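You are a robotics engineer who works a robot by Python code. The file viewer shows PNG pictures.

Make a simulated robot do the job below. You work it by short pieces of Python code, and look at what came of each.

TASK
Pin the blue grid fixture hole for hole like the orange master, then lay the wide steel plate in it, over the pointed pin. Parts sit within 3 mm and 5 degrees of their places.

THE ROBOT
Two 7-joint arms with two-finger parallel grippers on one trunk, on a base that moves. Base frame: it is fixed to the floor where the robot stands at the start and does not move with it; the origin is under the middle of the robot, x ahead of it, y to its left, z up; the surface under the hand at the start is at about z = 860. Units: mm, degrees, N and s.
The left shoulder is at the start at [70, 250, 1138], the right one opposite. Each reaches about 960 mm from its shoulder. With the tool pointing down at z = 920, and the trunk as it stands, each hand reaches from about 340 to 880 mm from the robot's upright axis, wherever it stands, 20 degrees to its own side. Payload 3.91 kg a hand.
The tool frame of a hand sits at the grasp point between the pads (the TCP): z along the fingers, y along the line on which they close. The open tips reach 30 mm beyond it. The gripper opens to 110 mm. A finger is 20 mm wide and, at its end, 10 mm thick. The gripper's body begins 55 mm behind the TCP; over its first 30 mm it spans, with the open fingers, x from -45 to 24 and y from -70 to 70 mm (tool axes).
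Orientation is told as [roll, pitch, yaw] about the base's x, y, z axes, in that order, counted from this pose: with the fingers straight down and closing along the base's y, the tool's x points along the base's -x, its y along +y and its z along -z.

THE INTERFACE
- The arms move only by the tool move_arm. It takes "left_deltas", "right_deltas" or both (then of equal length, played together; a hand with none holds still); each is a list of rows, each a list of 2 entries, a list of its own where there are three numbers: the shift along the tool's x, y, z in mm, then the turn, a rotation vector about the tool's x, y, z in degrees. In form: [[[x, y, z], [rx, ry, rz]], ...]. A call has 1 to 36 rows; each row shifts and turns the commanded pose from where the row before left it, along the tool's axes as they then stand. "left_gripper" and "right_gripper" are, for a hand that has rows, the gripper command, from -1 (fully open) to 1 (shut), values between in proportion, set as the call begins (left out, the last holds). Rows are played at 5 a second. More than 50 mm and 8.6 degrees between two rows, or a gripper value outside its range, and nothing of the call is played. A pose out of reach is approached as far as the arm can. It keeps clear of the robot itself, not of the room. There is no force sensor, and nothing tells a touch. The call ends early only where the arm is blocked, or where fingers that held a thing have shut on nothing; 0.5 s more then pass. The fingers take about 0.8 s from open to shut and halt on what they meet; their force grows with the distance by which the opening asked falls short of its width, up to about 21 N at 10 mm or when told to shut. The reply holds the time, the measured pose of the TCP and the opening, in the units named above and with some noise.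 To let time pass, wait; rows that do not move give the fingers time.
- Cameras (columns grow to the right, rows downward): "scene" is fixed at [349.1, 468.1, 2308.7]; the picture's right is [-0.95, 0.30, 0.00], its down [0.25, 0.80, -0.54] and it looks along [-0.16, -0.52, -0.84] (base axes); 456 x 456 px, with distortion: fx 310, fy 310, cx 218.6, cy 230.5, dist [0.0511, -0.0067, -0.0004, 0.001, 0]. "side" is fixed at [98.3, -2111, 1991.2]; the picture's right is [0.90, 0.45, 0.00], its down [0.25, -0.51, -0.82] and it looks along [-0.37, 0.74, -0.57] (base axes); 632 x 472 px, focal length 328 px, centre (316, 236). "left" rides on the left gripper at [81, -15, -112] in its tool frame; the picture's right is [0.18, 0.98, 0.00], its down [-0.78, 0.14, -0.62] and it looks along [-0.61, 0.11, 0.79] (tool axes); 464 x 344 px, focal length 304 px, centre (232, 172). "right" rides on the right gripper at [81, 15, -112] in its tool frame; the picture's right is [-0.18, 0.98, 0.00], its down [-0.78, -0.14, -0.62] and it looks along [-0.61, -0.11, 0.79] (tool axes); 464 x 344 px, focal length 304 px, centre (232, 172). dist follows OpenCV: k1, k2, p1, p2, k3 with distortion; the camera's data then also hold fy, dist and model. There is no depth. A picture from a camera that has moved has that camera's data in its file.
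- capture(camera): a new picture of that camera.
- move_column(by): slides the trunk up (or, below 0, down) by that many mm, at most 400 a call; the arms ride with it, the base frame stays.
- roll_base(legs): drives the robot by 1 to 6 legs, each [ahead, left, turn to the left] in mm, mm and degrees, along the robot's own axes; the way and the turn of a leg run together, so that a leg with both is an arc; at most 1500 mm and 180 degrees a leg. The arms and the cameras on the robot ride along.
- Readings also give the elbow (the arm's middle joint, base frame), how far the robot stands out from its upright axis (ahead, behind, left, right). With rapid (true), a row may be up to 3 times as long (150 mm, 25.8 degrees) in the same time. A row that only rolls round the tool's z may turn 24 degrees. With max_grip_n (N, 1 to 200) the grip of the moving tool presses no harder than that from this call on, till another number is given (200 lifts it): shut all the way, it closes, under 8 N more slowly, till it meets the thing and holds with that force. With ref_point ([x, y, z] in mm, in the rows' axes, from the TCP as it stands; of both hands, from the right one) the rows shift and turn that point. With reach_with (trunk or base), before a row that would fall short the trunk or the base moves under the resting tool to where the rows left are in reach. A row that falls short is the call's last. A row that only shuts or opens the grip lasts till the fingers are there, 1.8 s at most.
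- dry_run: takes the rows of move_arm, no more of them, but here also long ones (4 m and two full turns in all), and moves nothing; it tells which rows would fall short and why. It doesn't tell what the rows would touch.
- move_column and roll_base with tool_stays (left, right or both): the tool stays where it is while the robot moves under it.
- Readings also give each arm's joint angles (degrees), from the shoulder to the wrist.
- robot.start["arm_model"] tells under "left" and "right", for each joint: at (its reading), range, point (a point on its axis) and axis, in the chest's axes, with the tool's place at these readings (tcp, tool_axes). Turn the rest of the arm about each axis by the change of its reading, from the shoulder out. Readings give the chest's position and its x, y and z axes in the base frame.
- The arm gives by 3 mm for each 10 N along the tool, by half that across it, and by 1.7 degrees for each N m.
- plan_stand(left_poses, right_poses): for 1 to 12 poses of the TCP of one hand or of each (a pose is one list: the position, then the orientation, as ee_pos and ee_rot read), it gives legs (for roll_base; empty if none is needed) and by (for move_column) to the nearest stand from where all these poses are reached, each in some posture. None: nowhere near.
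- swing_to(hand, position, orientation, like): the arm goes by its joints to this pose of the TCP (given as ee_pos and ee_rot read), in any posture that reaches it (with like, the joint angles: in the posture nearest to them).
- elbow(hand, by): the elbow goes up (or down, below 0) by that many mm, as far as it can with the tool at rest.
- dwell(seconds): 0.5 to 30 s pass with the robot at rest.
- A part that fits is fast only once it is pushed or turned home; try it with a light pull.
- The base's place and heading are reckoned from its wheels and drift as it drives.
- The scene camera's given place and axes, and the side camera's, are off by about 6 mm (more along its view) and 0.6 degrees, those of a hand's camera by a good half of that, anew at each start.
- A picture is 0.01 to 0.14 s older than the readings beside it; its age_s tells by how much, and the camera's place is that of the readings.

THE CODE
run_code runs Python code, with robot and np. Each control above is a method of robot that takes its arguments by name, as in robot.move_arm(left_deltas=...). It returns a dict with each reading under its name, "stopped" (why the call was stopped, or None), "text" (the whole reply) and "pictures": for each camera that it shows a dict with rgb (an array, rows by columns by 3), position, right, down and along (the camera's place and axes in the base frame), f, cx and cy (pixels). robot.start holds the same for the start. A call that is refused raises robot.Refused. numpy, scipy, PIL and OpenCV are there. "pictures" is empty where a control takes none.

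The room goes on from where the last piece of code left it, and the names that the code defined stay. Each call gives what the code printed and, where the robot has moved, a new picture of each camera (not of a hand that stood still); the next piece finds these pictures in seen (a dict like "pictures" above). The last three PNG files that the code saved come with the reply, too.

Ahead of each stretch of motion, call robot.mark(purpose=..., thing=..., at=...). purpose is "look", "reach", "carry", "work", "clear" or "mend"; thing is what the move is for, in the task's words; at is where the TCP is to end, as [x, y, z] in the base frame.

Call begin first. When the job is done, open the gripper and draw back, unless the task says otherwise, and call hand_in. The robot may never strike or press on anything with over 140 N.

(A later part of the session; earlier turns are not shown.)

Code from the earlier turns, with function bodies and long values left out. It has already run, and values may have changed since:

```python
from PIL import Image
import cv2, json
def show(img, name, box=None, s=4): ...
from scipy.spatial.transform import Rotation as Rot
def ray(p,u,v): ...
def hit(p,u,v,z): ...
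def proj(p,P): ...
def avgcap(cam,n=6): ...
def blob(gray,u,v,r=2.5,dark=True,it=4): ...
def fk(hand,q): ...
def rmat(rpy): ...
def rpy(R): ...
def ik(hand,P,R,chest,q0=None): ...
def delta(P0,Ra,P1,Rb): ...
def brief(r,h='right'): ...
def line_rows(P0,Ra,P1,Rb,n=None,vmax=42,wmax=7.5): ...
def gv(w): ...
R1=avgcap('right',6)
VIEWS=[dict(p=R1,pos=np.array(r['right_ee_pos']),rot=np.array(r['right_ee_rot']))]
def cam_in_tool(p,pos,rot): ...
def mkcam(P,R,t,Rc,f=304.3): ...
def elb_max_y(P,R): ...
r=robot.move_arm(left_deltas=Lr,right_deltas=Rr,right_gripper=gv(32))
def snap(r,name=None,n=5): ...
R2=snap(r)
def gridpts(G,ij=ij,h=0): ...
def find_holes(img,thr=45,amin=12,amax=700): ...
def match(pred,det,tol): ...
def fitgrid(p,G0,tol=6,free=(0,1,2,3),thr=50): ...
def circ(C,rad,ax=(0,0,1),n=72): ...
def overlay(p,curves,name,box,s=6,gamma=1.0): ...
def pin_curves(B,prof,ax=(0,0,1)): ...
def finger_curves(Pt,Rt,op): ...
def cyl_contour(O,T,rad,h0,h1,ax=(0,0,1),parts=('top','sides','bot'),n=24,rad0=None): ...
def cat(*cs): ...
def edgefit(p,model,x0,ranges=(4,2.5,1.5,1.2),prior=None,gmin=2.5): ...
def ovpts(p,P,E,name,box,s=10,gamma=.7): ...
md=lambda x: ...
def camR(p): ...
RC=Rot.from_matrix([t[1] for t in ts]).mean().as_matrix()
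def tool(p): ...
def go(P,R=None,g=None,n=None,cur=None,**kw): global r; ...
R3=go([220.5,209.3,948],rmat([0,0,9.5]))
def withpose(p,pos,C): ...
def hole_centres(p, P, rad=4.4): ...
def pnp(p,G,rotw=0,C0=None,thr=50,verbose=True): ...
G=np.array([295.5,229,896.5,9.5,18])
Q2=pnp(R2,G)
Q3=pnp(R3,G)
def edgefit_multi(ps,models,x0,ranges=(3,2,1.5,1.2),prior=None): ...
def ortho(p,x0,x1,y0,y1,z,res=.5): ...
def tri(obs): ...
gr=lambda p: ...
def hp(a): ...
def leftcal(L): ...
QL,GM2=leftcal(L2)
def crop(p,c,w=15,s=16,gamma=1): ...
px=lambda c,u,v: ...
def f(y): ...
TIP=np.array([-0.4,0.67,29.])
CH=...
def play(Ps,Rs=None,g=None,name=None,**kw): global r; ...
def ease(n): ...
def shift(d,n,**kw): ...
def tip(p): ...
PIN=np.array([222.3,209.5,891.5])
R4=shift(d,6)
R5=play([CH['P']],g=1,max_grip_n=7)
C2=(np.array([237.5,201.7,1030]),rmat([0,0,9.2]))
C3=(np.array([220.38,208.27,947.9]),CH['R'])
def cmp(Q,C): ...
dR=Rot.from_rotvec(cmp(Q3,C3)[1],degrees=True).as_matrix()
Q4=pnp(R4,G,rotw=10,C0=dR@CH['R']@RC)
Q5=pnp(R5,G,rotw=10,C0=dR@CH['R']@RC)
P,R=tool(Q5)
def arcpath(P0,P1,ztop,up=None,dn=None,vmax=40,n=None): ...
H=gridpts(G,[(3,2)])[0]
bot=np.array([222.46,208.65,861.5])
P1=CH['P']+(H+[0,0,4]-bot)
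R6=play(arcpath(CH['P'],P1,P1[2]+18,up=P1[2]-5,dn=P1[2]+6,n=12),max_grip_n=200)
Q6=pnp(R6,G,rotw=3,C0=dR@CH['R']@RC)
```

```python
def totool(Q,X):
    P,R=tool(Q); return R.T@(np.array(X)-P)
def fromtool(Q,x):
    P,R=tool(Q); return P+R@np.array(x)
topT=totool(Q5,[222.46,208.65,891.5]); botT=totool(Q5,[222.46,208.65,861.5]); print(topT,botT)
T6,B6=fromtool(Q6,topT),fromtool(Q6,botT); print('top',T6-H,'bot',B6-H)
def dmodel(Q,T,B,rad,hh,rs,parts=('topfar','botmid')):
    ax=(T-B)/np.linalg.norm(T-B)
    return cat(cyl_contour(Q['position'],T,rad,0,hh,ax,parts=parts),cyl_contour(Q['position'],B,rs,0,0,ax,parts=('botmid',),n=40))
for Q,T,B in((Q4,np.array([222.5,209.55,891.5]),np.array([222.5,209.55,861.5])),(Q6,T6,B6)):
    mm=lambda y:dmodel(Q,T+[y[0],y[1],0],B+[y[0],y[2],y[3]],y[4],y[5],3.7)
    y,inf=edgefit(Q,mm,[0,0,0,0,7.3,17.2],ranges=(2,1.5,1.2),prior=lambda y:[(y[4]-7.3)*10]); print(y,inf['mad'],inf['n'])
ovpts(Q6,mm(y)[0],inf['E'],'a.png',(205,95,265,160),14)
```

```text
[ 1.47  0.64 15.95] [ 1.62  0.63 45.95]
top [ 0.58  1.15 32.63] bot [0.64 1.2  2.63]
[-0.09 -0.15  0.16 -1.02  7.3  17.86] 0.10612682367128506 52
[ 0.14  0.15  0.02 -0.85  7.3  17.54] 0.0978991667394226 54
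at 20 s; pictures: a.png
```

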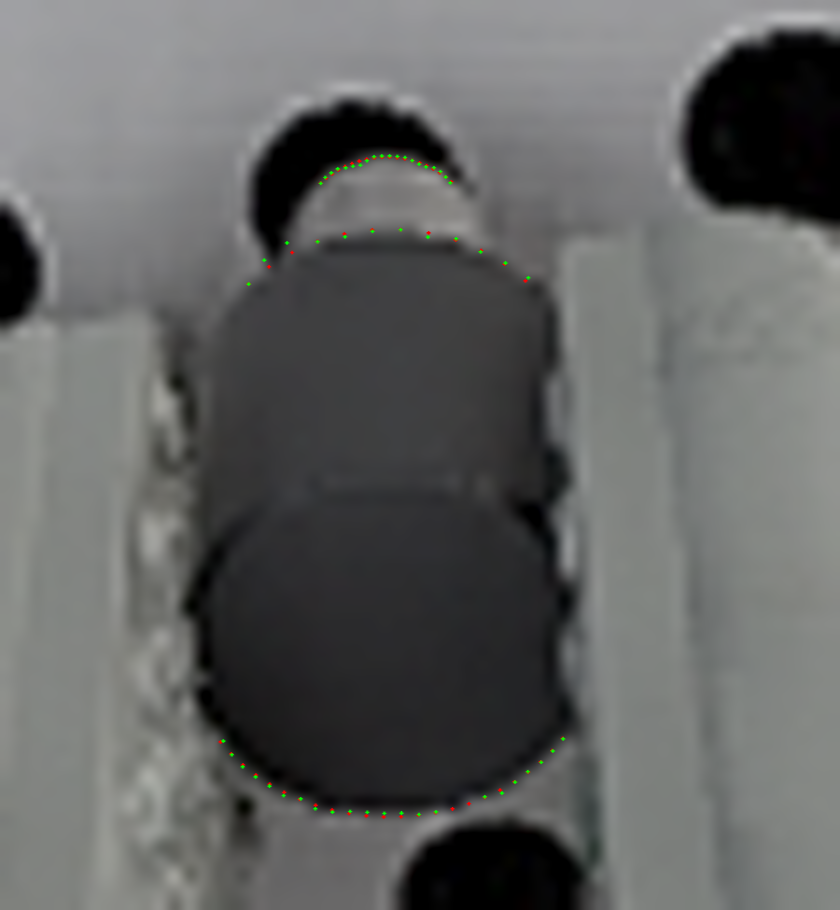

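```python
botT=totool(Q6,B6+[0.14,0.03,0]); topT=totool(Q6,T6+[0.14,0.1,0])
def check(p,H,box=(195,85,275,165),prof=None):
    Q=pnp(p,G,rotw=3,C0=dR@CH['R']@RC,verbose=False); VIEWS[-1]['Q']=Q
    B,T=fromtool(Q,botT),fromtool(Q,topT); print('  bot-H',B-H,'top-H',T-H,'chain err',*cmp(Q,(CH['P'],CH['R'])))
    ax=(T-B)/np.linalg.norm(T-B)
    overlay(Q,[(circ(H,4.4),(0,255,0)),circ(B,4,ax),circ(T,RTOP,ax)],'a.png',box,10,.7); return Q,B-H
RTOP=7.3
p=shift([-.8,-1.2,-.5],2); Q,e=check(p,H)
```

```text
t 21.0 None open 13.5 q [97.3, 8.7, -96.4, 115.3, 93.7, -82.5, 96.2] chest z 1137.6 Lelb [157.2, 731.7, 1189.6]
  tool [284.11 199.05 945.35] [-0.1  -0.37  9.74] read [284.8, 199.5, 945.7] err [ 1.67 -0.46 -0.14] [ 0.09 -0.19  0.18]
  bot-H [ 0.01 -0.6   2.81] top-H [-0.06 -0.6  32.81] chain err [ 1.11 -1.08 -0.21] [ 0.32 -0.24  0.09]
at 21 s; pictures: scene, side, a.png
```

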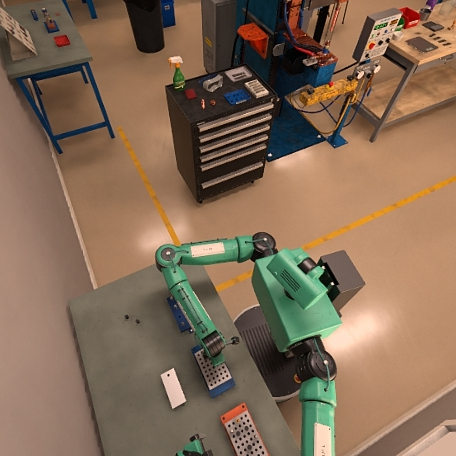

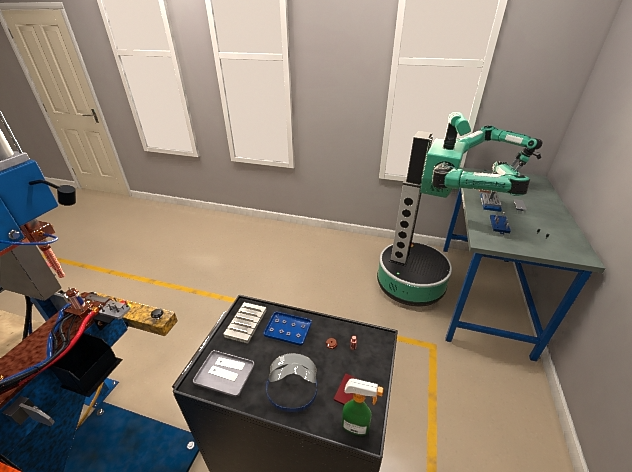

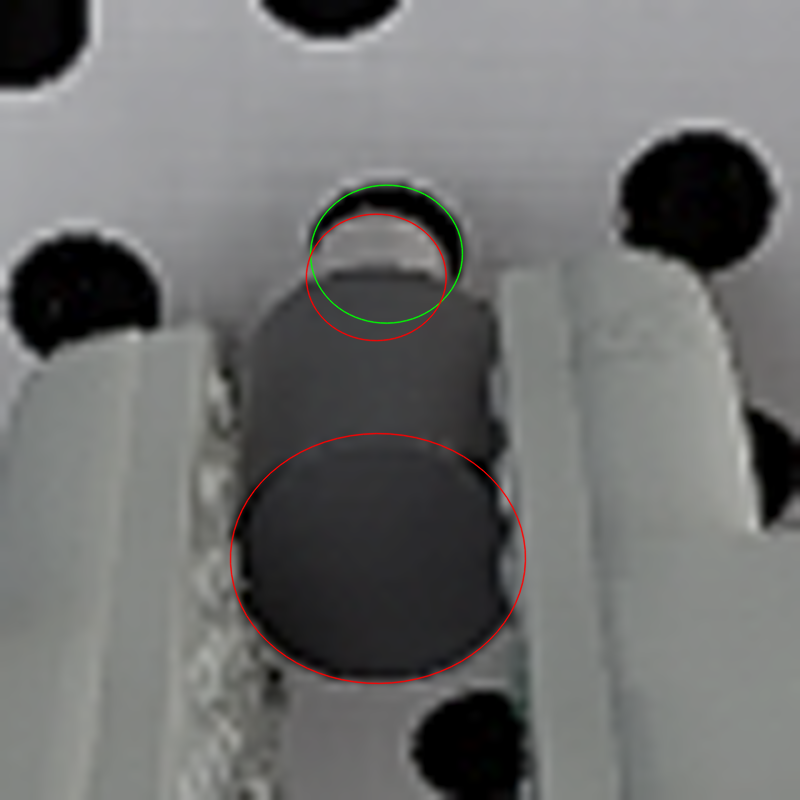

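```python
p=shift([0,.45,-6],4); Q,e=check(p,H)
```

```text
t 22.0 None open 13.4 q [96.8, 8.4, -96.8, 115.2, 93.1, -82.2, 96.5] chest z 1137.6 Lelb [157.2, 731.7, 1189.6]
  tool [282.94 199.21 941.02] [-0.18 -0.27  9.77] read [284.2, 201.3, 939.5] err [ 0.5  -0.74  1.54] [ 0.   -0.1   0.21]
  bot-H [-1.32  0.23 -2.87] top-H [-1.35  0.28 27.13] chain err [-0.2  -0.67  0.11] [ 0.23 -0.18  0.12]
at 22 s; pictures: scene, right, side, a.png
```

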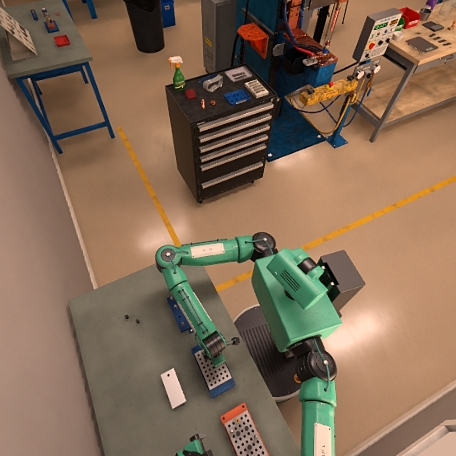

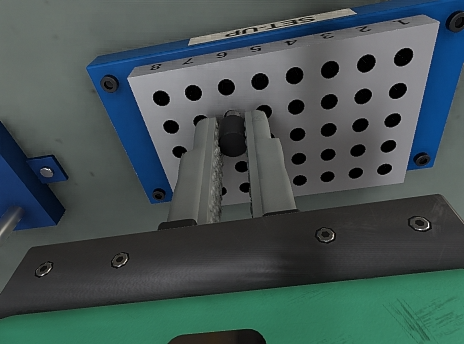

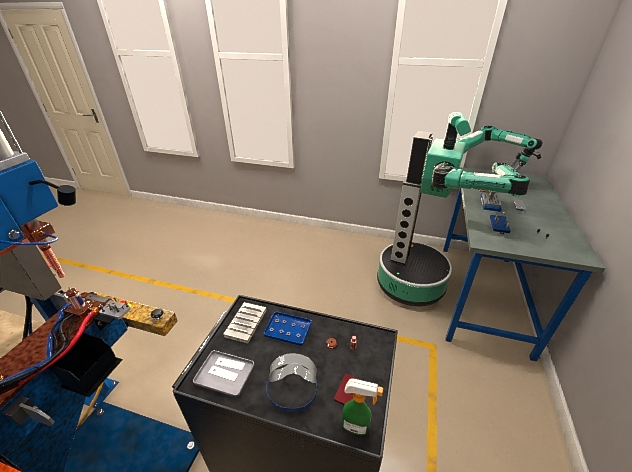

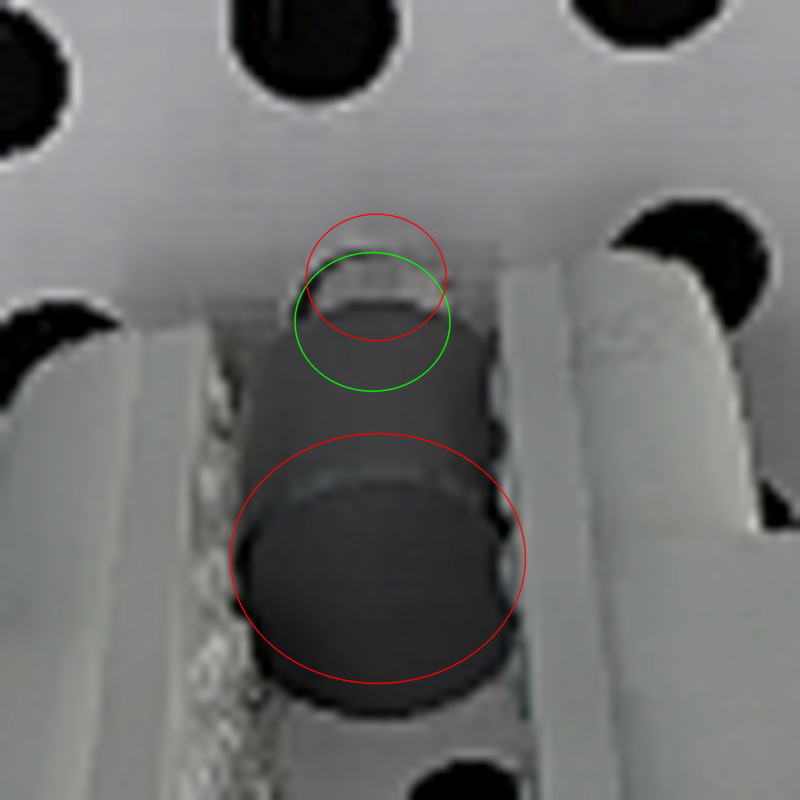

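```python
Q7=VIEWS[-2]['Q']; Q8=VIEWS[-1]['Q']
p9=avgcap('right',16); Q9=pnp(p9,G,rotw=3,C0=dR@CH['R']@RC); print(fromtool(Q9,botT)-H)
first=r['pictures']['right']; Qf=pnp(first,G,rotw=3,C0=dR@CH['R']@RC); print(fromtool(Qf,botT)-H, first['age_s'])
def strip(ps,box,s,name,gamma=.6):
    Image.fromarray(np.hstack([cv2.resize((255*(p['rgb'][box[1]:box[3],box[0]:box[2]]/255.)**gamma).astype(np.uint8),None,fx=s,fy=s,interpolation=cv2.INTER_CUBIC) for p in ps])).save(name)
strip([Q7,first,p9],(212,98,254,165),12,'a.png')
Lx=avgcap('left',6); show(Lx['rgb'],'b.png',(364,110,464,250),7); print(proj(QL,[H,H+[0,0,30]]))
```

```text
pnp n 25 d [-0.93 -0.37 -1.53  0.15 -0.06  0.04] sd [0.08 0.09 0.05 0.03 0.03 0.01] rms 0.028
[-1.32  0.23 -2.87]
Traceback (most recent call last):
  File "code31", line 4, in <module>
    first=r['pictures']['right']; Qf=pnp(first,G,rotw=3,C0=dR@CH['R']@RC); print(fromtool(Qf,botT)-H, first['age_s'])
          ~~~~~~~~~~~~~^^^^^^^^^
KeyError: 'right'
at 22 s; pictures: none, as the robot has not moved
```

```python
def strip(ps,box,s,name,gamma=.6):
    Image.fromarray(np.hstack([cv2.resize((255*(p['rgb'][box[1]:box[3],box[0]:box[2]]/255.)**gamma).astype(np.uint8),None,fx=s,fy=s,interpolation=cv2.INTER_CUBIC) for p in ps])).save(name)
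strip([Q7,p9],(208,98,258,165),14,'a.png')
Lx=avgcap('left',6); show(Lx['rgb'],'b.png',(364,110,464,250),7); print(proj(QL,[H,H+[0,0,30]]))
for Q in (Q7,Q9):
    g=gr(Q).astype(float); print(np.round(g[100:162,231:235].mean(1)).astype(int).tolist())
```

```text
[[462.88 174.34]
 [470.68 195.95]]
[116, 112, 127, 52, 0, 5, 62, 102, 92, 92, 99, 63, 26, 36, 37, 36, 37, 36, 37, 37, 36, 37, 36, 36, 36, 36, 36, 36, 34, 31, 25, 27, 25, 25, 25, 23, 24, 22, 22, 21, 21, 20, 20, 18, 18, 18, 18, 17, 18, 17, 16, 15, 10, 63, 76, 72, 74, 74, 75, 76, 77, 78]
[112, 110, 104, 104, 101, 97, 93, 88, 92, 94, 52, 71, 68, 70, 76, 25, 30, 34, 33, 34, 34, 34, 34, 34, 35, 34, 34, 34, 34, 34, 34, 37, 40, 24, 25, 25, 24, 24, 24, 22, 22, 22, 22, 21, 21, 20, 19, 18, 18, 18, 17, 16, 16, 15, 14, 12, 8, 70, 70, 68, 69, 70]
at 22 s; pictures: a.png, b.png
```

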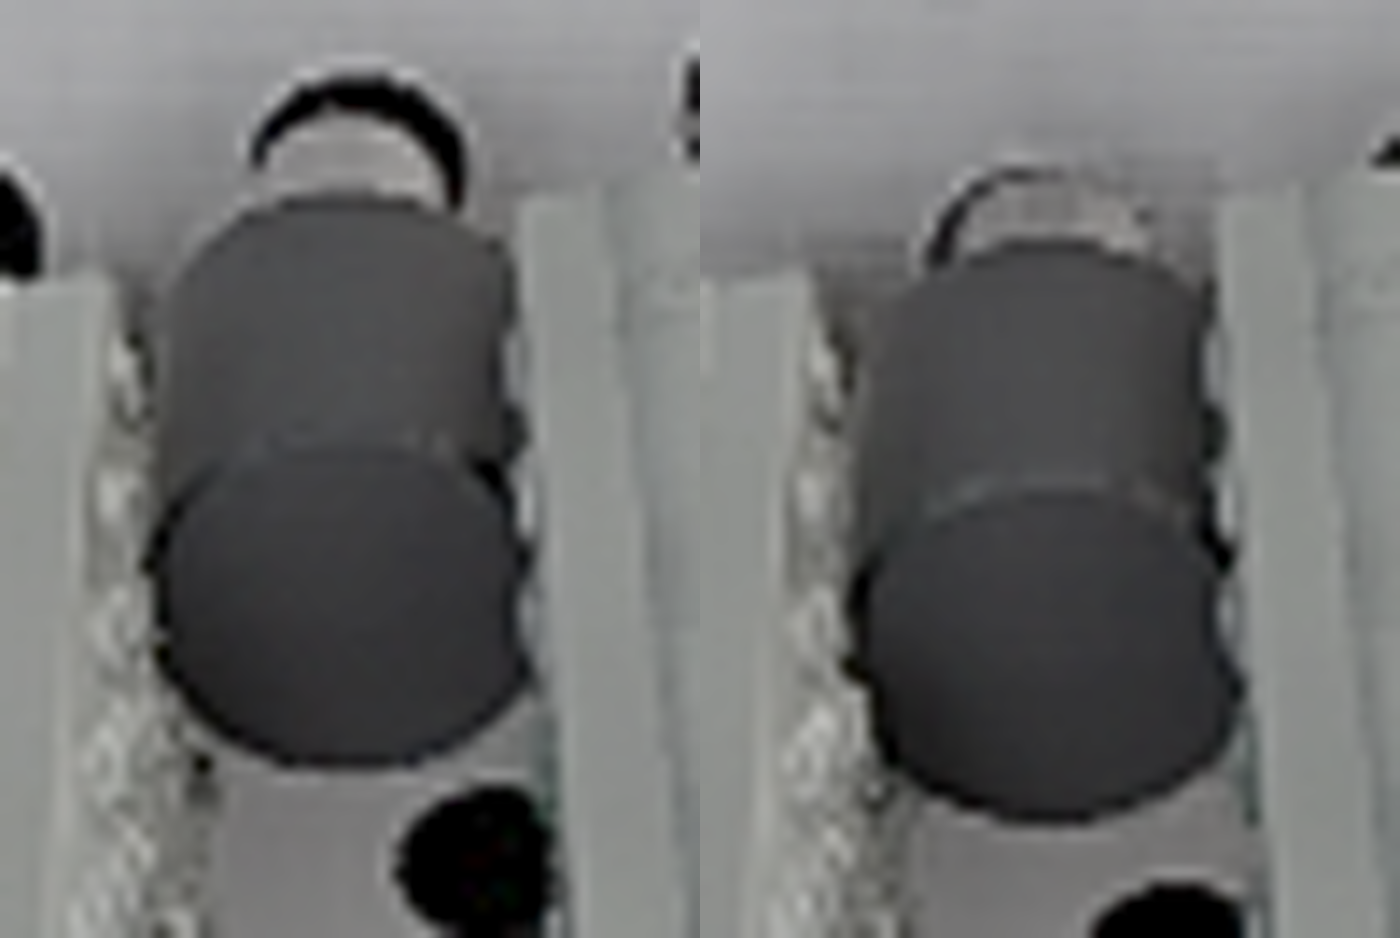

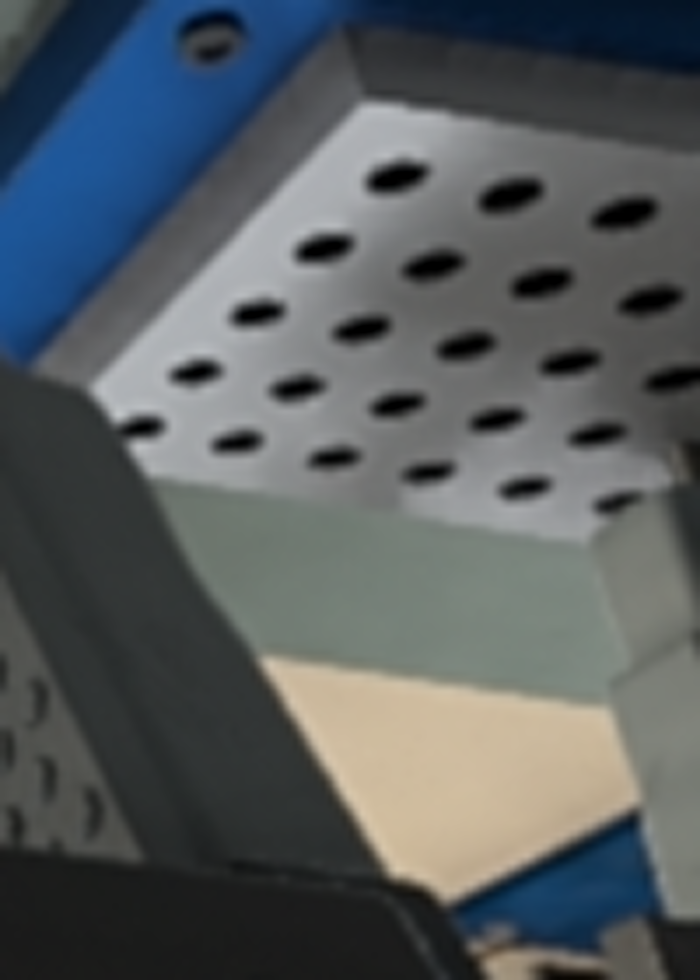

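```python
p=shift([.6,-.6,-1.5],3); Q,e=check(p,H)
g=gr(Q).astype(float); print(np.round(g[100:168,231:235].mean(1)).astype(int).tolist())
strip([p9,p],(208,98,258,170),13,'a.png')
```

```text
t 22.7 None open 13.5 q [96.7, 8.6, -96.9, 115.3, 92.9, -82.1, 96.4] chest z 1137.6 Lelb [157.2, 731.7, 1189.6]
  tool [284.37 199.39 939.57] [-0.05 -0.25  9.72] read [284.4, 201.0, 938.9] err [1.32 0.03 1.58] [ 0.13 -0.07  0.17]
  bot-H [-0.45 -0.4  -4.08] top-H [-0.49 -0.39 25.92] chain err [ 0.07 -0.72  0.4 ] [ 0.31 -0.18  0.1 ]
[102, 90, 94, 86, 80, 15, 23, 26, 26, 27, 29, 30, 32, 32, 33, 34, 34, 33, 34, 34, 26, 26, 26, 26, 26, 26, 24, 24, 24, 23, 23, 22, 22, 21, 21, 20, 20, 18, 18, 17, 18, 17, 17, 16, 24, 10, 14, 28, 46, 65, 63, 64, 66, 68, 70, 70, 72, 72, 72, 74, 74, 74, 74, 78, 78, 78, 77, 79]
at 23 s; pictures: scene, side, a.png
```

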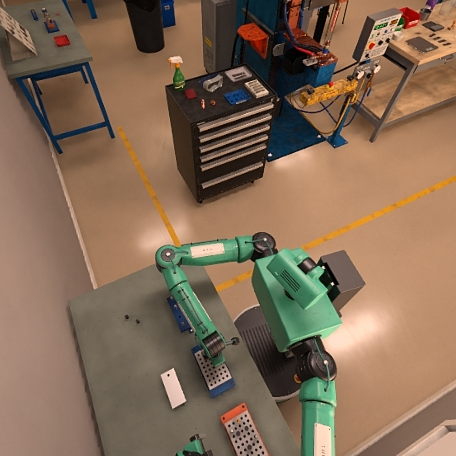

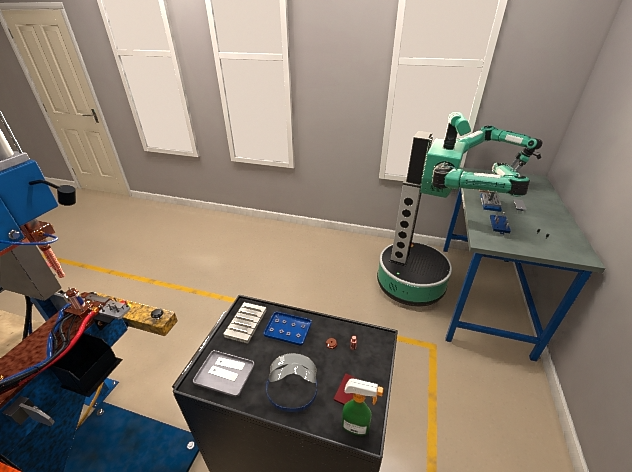

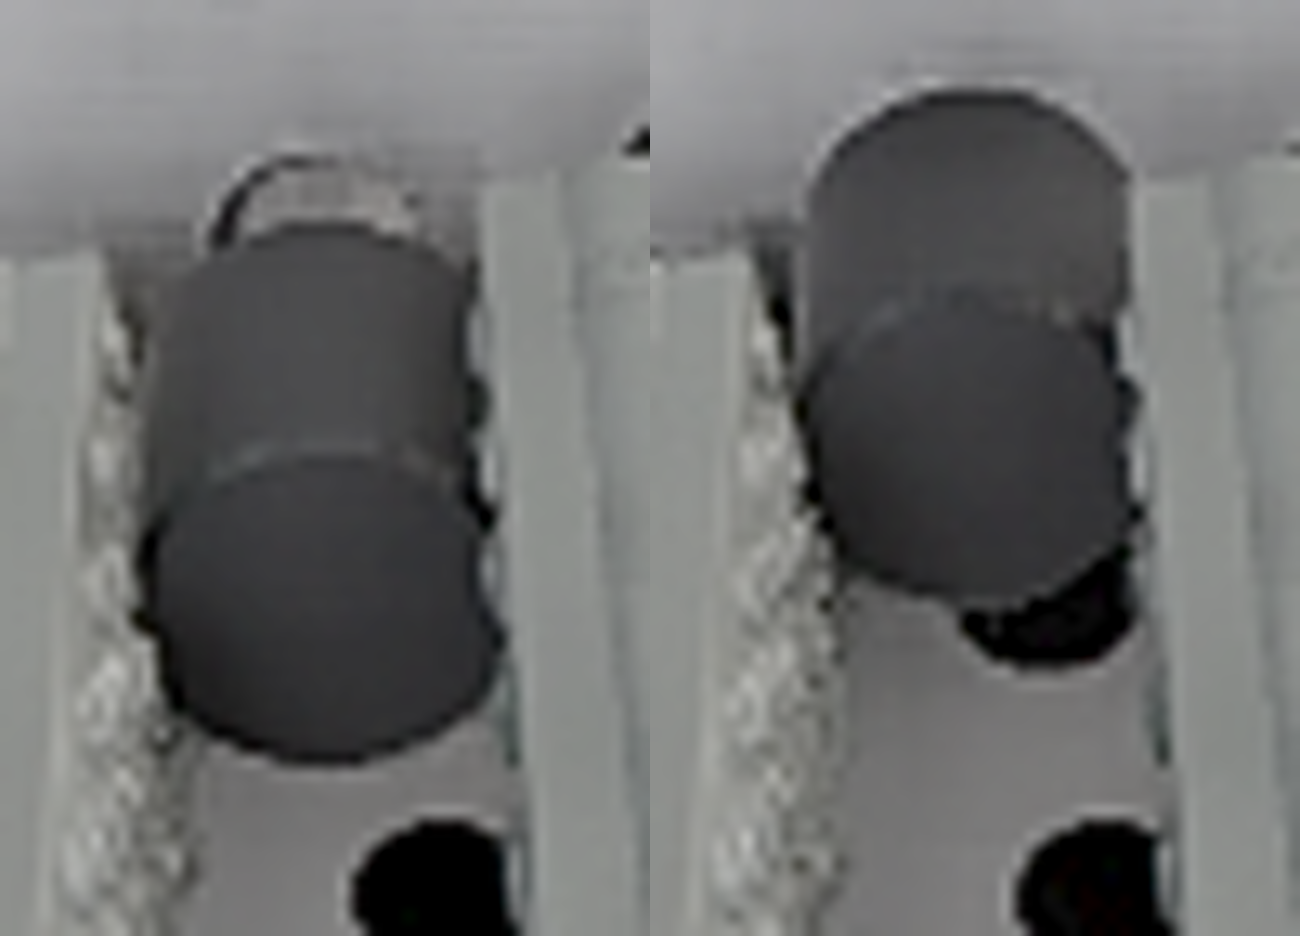

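```python
Q10=Q
overlay(Q,pin_curves(H,[(0,7.3),(17.5,7.3)]),'a.png',(200,92,266,160),14,.6)
y,inf=edgefit(Q,lambda y:cyl_contour(Q['position'],H+[y[0],y[1],y[2]],y[3],0,y[2],parts=('topfar','bot')),[0,0,17.5,7.3],ranges=(2,1.5,1.2)); print(y,inf['mad'])
print('tip',tip(Q)-H); print(r['text'])
```

```text
[-0.34 -0.36 18.01  7.18] 0.19839348873532847
tip [ 1.29 -0.11 12.88]
clock: 22.7
left_ee_pos: [396.8, 513.7, 1040.7]
left_ee_rot: [-2.6, -19.8, -172.1]
left_opening: 109.6
left_joint angles: [106.1, 62.7, -98.3, 101.8, 111.5, -109.6, -131.0]
left_elbow: [157.2, 731.7, 1189.6]
right_ee_pos: [284.4, 201.0, 938.9]
right_ee_rot: [-0.2, -0.4, 9.8]
right_opening: 13.5
right_joint angles: [96.7, 8.6, -96.9, 115.3, 92.9, -82.1, 96.4]
right_elbow: [358.6, -158.4, 1180.4]
right joints allow a turn about the tool's z of: [70.0, -260.0]
trunk travel left (down, up): [-573.0, 367.0]
robot x, y, heading: [-99.2, 131.6, 0.1]
stands out: [644.0, 290.0, 674.0, 358.0]
chest position: [-103.0, 133.0, 1137.6]
chest axes: [[1.0, 0.0011, -0.0038], [-0.0011, 1.0, -0.0017], [0.0038, 0.0017, 1.0]]
at 23 s; pictures: a.png
```

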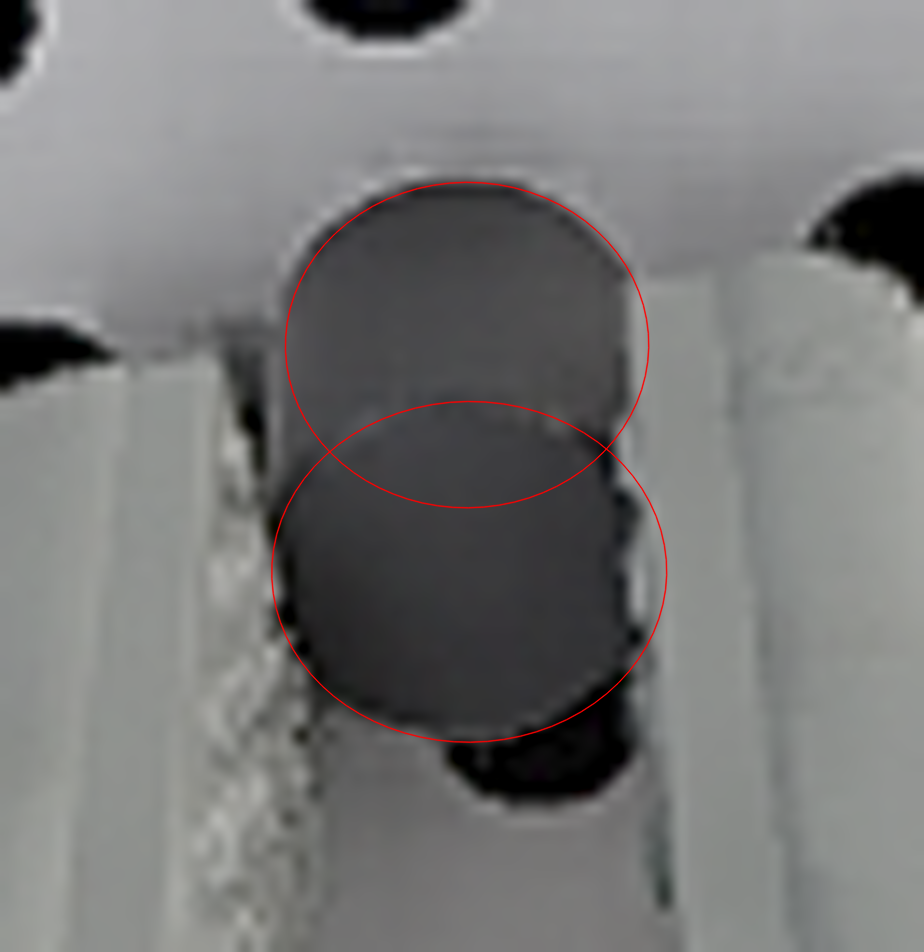

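```python
robot.mark(purpose='work',thing='dark pin, pressed home in the blue grid fixture',at=(CH['P']-[0,0,3]).tolist())
def dseat(p,H,name='a.png'):
    Q=pnp(p,G,rotw=3,C0=dR@CH['R']@RC,verbose=False); VIEWS[-1]['Q']=Q
    y,inf=edgefit(Q,lambda y:cyl_contour(Q['position'],H+[y[0],y[1],y[2]],7.2,0,y[2],parts=('topfar','bot')),[0,0,17.5],ranges=(3,2,1.5,1.2)); print('  seat fit',y,round(inf['mad'],2),'tip',tip(Q)-H,'chain err',*cmp(Q,(CH['P'],CH['R'])))
    c=proj(Q,H+[0,0,9])[0].astype(int); overlay(Q,pin_curves(H,[(0,7.3),(17.7,7.3)]),name,(c[0]-35,max(0,c[1]-35),c[0]+35,c[1]+35),9,.6); return Q
p=shift([0,0,-3],2); Q=dseat(p,H)
```

```text
t 23.3 None open 13.4 q [96.7, 8.6, -96.9, 115.2, 92.9, -82.1, 96.3] chest z 1137.8 Lelb [157.2, 731.7, 1189.6]
  tool [284.52 199.47 939.61] [-0.06 -0.28  9.73] read [284.6, 201.1, 938.9] err [1.48 0.11 4.62] [ 0.12 -0.09  0.17]
  seat fit [-0.08 -0.42 17.96] 0.22 tip [ 1.5  -0.17 12.87] chain err [ 0.28 -0.79  3.39] [ 0.33 -0.19  0.12]
at 23 s; pictures: scene, side, a.png
```

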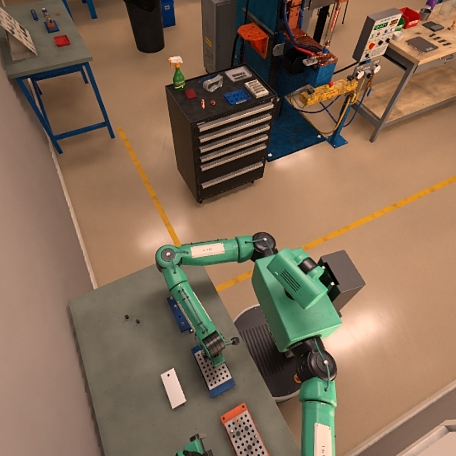

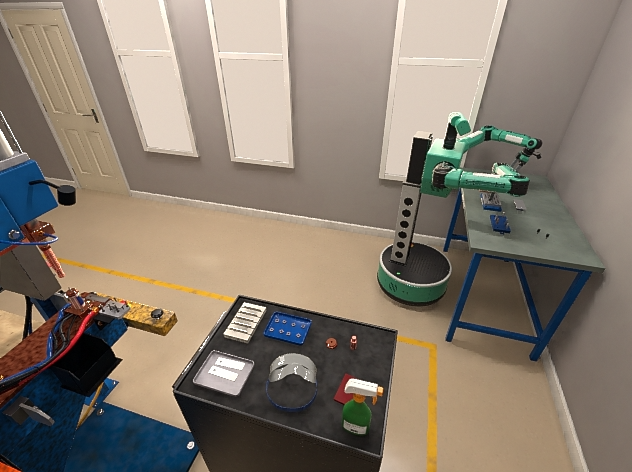

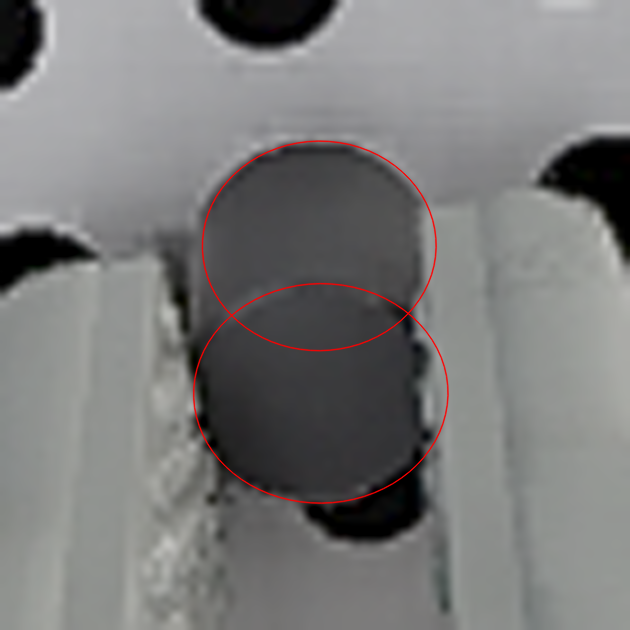

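```python
robot.mark(purpose='work',thing='dark pin, light pull to check its seat',at=(CH['P']+[0,0,5]).tolist())
p=shift([0,0,5.2],3); Q=dseat(p,H)
```

```text
t 24.5 None open 13.4 q [96.7, 8.6, -96.7, 115.0, 93.2, -82.3, 96.1] chest z 1137.6 Lelb [157.2, 731.7, 1189.6]
  tool [284.82 199.96 941.93] [-0.07 -0.22  9.82] read [284.6, 201.7, 939.8] err [1.78 0.61 1.75] [ 0.1  -0.04  0.26]
  seat fit [ 0.89  0.34 18.6 ] 0.21 tip [ 1.85  0.57 14.27] chain err [ 0.64 -0.05 -0.42] [ 0.3  -0.09  0.13]
at 24 s; pictures: scene, side, a.png
```

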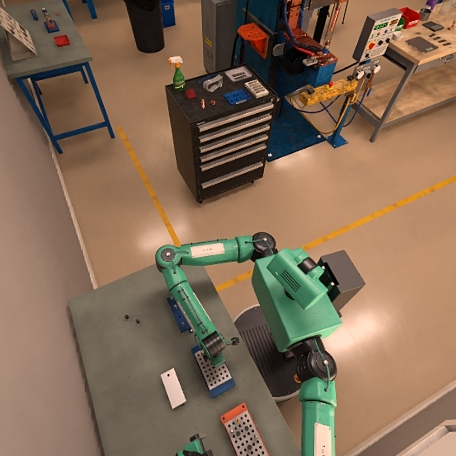

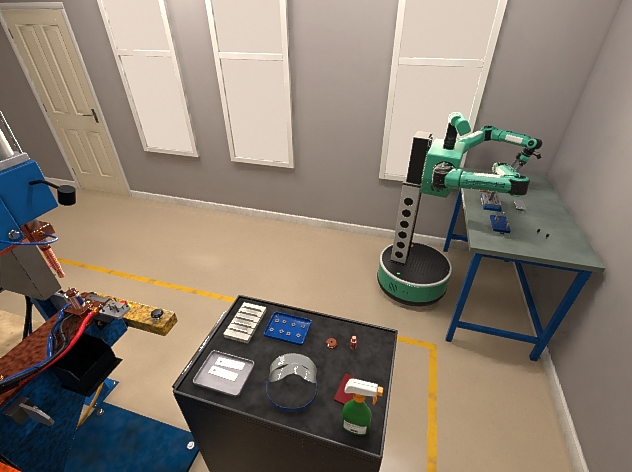

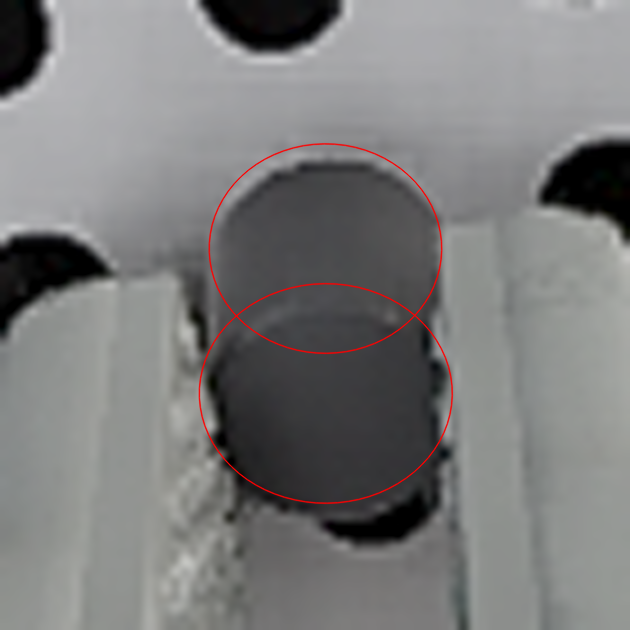

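```python
# mean correction of the reported camera pose, from grid-derived poses
def corr_update():
    global CT,CRr
    prs=[(R2,Q2),(R3,Q3),(R6,Q6)]+[(v['p'],v['Q']) for v in VIEWS if 'Q' in v]
    CRr=Rot.from_matrix([camR(p).T@camR(q) for p,q in prs]).mean().as_matrix()
    e=np.array([tip(q)-tip(withpose(p,p['position'],camR(p)@CRr)) for p,q in prs]); CT=e.mean(0); print('corr',CT,e.std(0),Rot.from_matrix(CRr).as_rotvec(degrees=True))
def fix(p): return withpose(p,p['position']+CT,camR(p)@CRr)
corr_update()
F1=fix(R1); d2=hit(F1,125+447/14-.5,65+290/14-.5,891.5); d1=hit(F1,125+247/14-.5,65+778/14-.5,891.5); print(d2,d1)
robot.mark(purpose='clear',thing='dark pin in the blue grid fixture',at=(CH['P']-[0,0,2]).tolist())
p=play([CH['P']+[-.2,-.2,-2]]*2,g=gv(30)); Q=dseat(p,H)
tgt=d2+[0,0,16+29]
robot.mark(purpose='reach',thing='second dark pin on the bench',at=(d2+[0,0,15]).tolist())
p=play(arcpath(CH['P'],tgt,985,up=CH['P'][2]+12,dn=tgt[2]+15))
def dfit(F,T0,z=891.5,name='b.png'):
    mm=lambda y:cyl_contour(F['position'],[y[0],y[1],z],y[2],0,17.7,parts=('top','sides','bot'))
    y,inf=edgefit(F,mm,[T0[0],T0[1],7.3],ranges=(7,5,3,2,1.5,1.2),prior=lambda y:[(y[2]-7.3)*5]); print('  pin',y,inf['mad'],inf['n'])
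    c=proj(F,[y[0],y[1],z-9])[0].astype(int); ovpts(F,mm(y)[0],inf['E'],name,(c[0]-35,max(0,c[1]-35),c[0]+35,c[1]+35),9); return np.array([y[0],y[1],z])
F=fix(p); PIN=dfit(F,d2); print(tip(F))
```

```text
corr [-1.   -1.   -1.07] [0.36 0.29 0.63] [-0.06  0.12  0.18]
[568.95 -54.42 891.5 ] [613.52 -90.41 891.5 ]
t 24.9 None open 29.8 q [96.6, 8.5, -96.9, 114.9, 93.1, -82.2, 96.2] chest z 1137.6 Lelb [157.2, 731.7, 1189.6]
  tool [284.06 199.9  938.65] [-0.22 -0.06  9.66] read [285.1, 200.4, 938.7] err [1.22 0.75 0.46] [-0.07  0.09  0.1 ]
  seat fit [-0.46  0.31 18.11] 0.11 tip [ 1.81  0.87 12.79] chain err [0.79 0.45 0.1 ] [0.21 0.04 0.1 ]
t 29.6 None open 29.8 q [93.6, 33.1, -96.9, 82.9, 93.1, -85.4, 39.8] chest z 1136.0 Lelb [156.7, 727.2, 1188.6]
  tool [570.79 -54.72 937.44] [-0.13 -0.14  9.79] read [569.8, -53.0, 937.3] err [ 1.84 -0.3   0.94] [0.03 0.03 0.23]
  pin [569.31 -54.82   7.38] 0.10737325339656525 94
[570.3  -54.63 907.45]
at 30 s; pictures: scene, right, side, a.png, b.png
```

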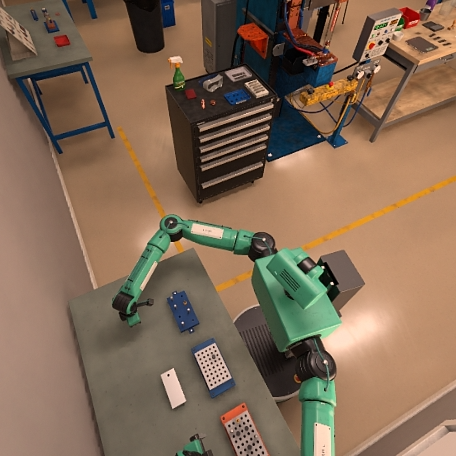

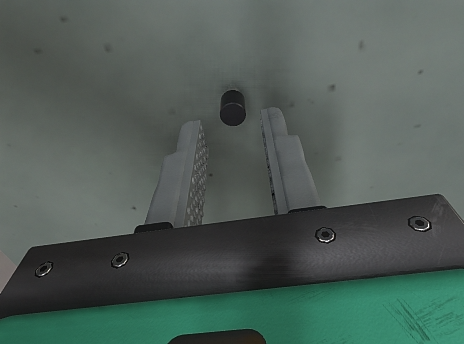

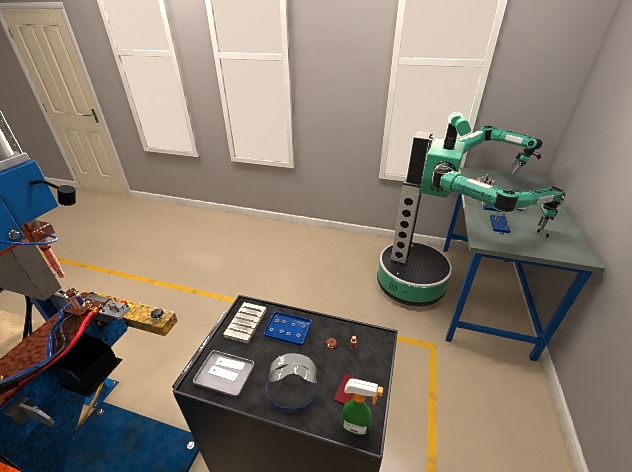

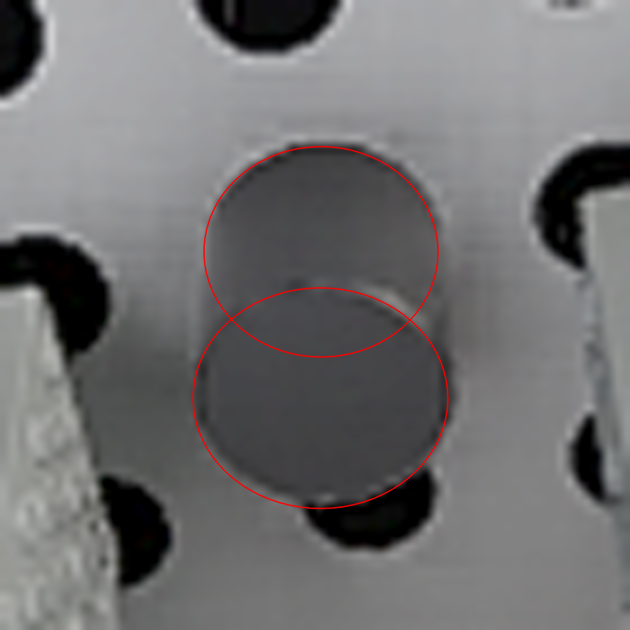

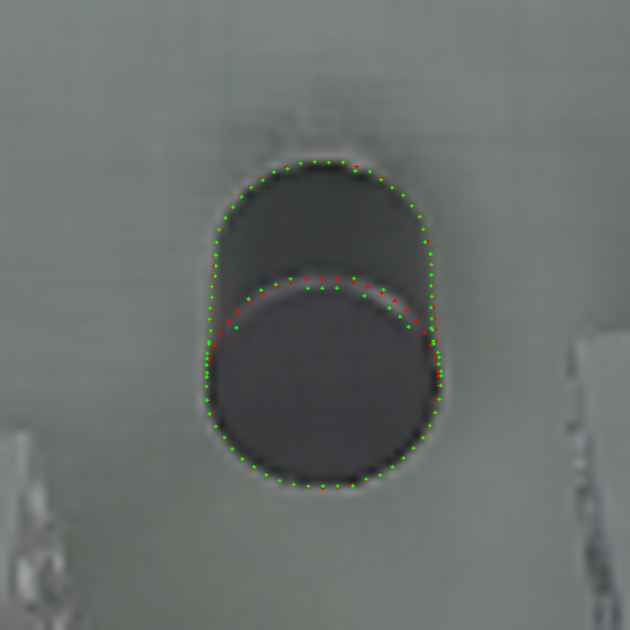

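```python
Fh=F
d=PIN+[0,0,-14]-tip(F); p=shift(d+[.3,.3,0],5); F=fix(p); PIN=dfit(F,PIN); t=totool(F,PIN)-TIP; print('pin top from tip, tool axes',t)
Fg=F
if abs(t[1])<1.3 and abs(t[0])<3:
    p=play([CH['P']],g=1,max_grip_n=7); strip([Fg,p],(195,95,270,165),8,'a.png')
```

```text
t 30.9 None open 29.8 q [92.4, 33.0, -98.9, 82.8, 92.5, -82.6, 39.8] chest z 1136.1 Lelb [157.0, 726.7, 1191.3]
  tool [570.09 -54.87 910.26] [-0.18 -0.08  9.82] read [569.0, -53.6, 909.5] err [ 1.84 -0.56  3.72] [-0.03  0.08  0.26]
  pin [569.4  -54.64   7.45] 0.11171628236811816 92
pin top from tip, tool axes [  0.11   0.2  -11.22]
t 32.6 None open 13.9 q [92.4, 33.1, -98.8, 83.0, 92.1, -82.4, 39.9] chest z 1136.1 Lelb [157.0, 726.7, 1191.3]
  tool [569.53 -54.88 910.37] [-0.14 -0.37  9.84] read [569.0, -54.0, 909.2] err [ 1.28 -0.57  3.82] [ 0.05 -0.2   0.28]
at 33 s; pictures: scene, right, side, b.png, a.png
```

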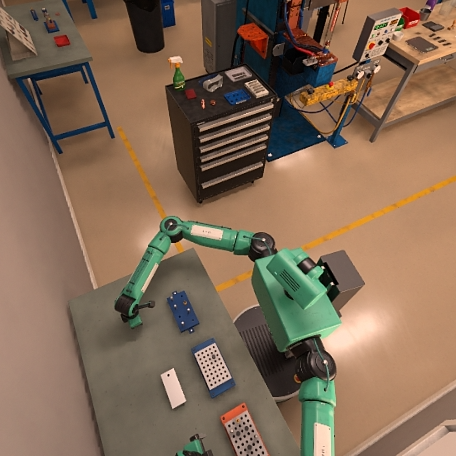

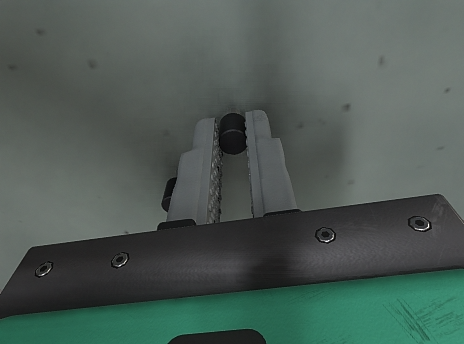

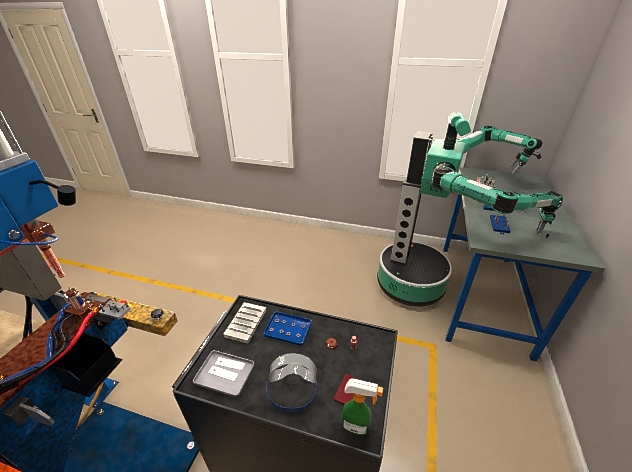

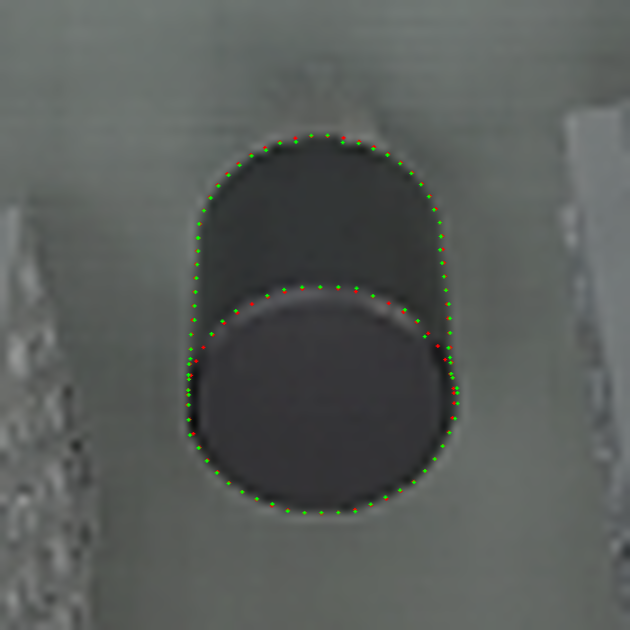

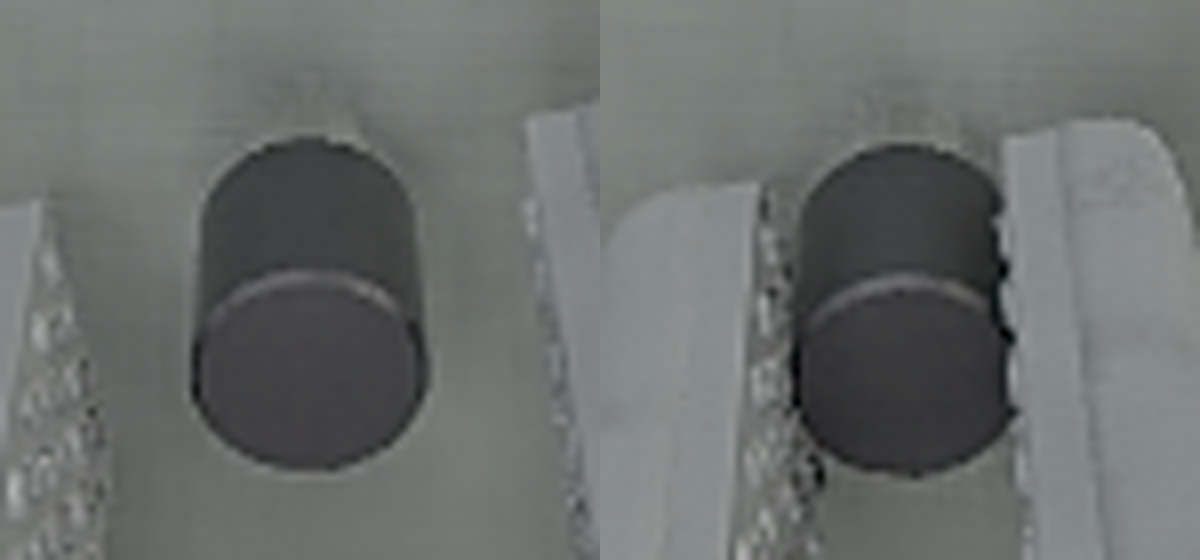

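```python
topT=totool(Fg,PIN)+[-.3,-.2,0]; botT=totool(Fg,PIN-[0,0,30])+[-.3,-.2,0]; print(topT,botT)
ERR=np.array([0.3,-.6,0.3]); dRm=Rot.from_rotvec([.28,-.17,.1],degrees=True).as_matrix()
def target(H,h): return H+[0,0,h]-ERR-CH['R']@TIP-dRm@CH['R']@(botT-TIP)
H=gridpts(G,[(1,2)])[0]; P1=target(H,4)
robot.mark(purpose='carry',thing='second dark pin to its hole in the blue grid fixture',at=target(H,-12).tolist())
p=play(arcpath(CH['P'],P1,978,up=935,dn=P1[2]+14),max_grip_n=200)
def drefit(Q):
    global topT,botT
    T,B=fromtool(Q,topT),fromtool(Q,botT)
    mm=lambda y:dmodel(Q,T+[y[0],y[1],0],B+[y[3],y[2],-.9],7.3,17.6,3.7)
    y,inf=edgefit(Q,mm,[0,0,0,0],ranges=(2,1.5,1.2)); print('  refit top dx,dy, bot dy,dx',y,round(inf['mad'],2),inf['n'])
    ovpts(Q,mm(y)[0],inf['E'],'b.png',(205,92,265,160),10)
    topT=totool(Q,T+[y[0],y[1],0]); botT=totool(Q,B+[y[3],y[2],0]); print('  ',topT,botT,'bot-H',fromtool(Q,botT)-H)
Q,e=check(p,H); drefit(Q)
```

```text
[-0.59  0.67 17.78] [-0.49  0.66 47.78]
t 37.1 None open 13.6 q [96.4, 8.7, -95.6, 109.8, 94.1, -83.8, 90.9] chest z 1138.4 Lelb [161.0, 726.8, 1190.4]
  tool [317.61 204.71 949.91] [-0.14 -0.05  9.63] read [316.8, 206.6, 948.9] err [ 0.79 -0.52  1.93] [0.   0.12 0.08]
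  bot-H [-0.68  0.7   3.91] top-H [-0.66  0.69 33.91] chain err [-0.31  0.13  0.21] [0.19 0.06 0.06]
  refit top dx,dy, bot dy,dx [ 0.33  0.01 -0.12 -0.05] 0.1 56
   [-0.91  0.62 17.78] [-0.42  0.55 47.78] bot-H [-0.73  0.58  3.91]
at 37 s; pictures: scene, right, side, a.png, b.png
```

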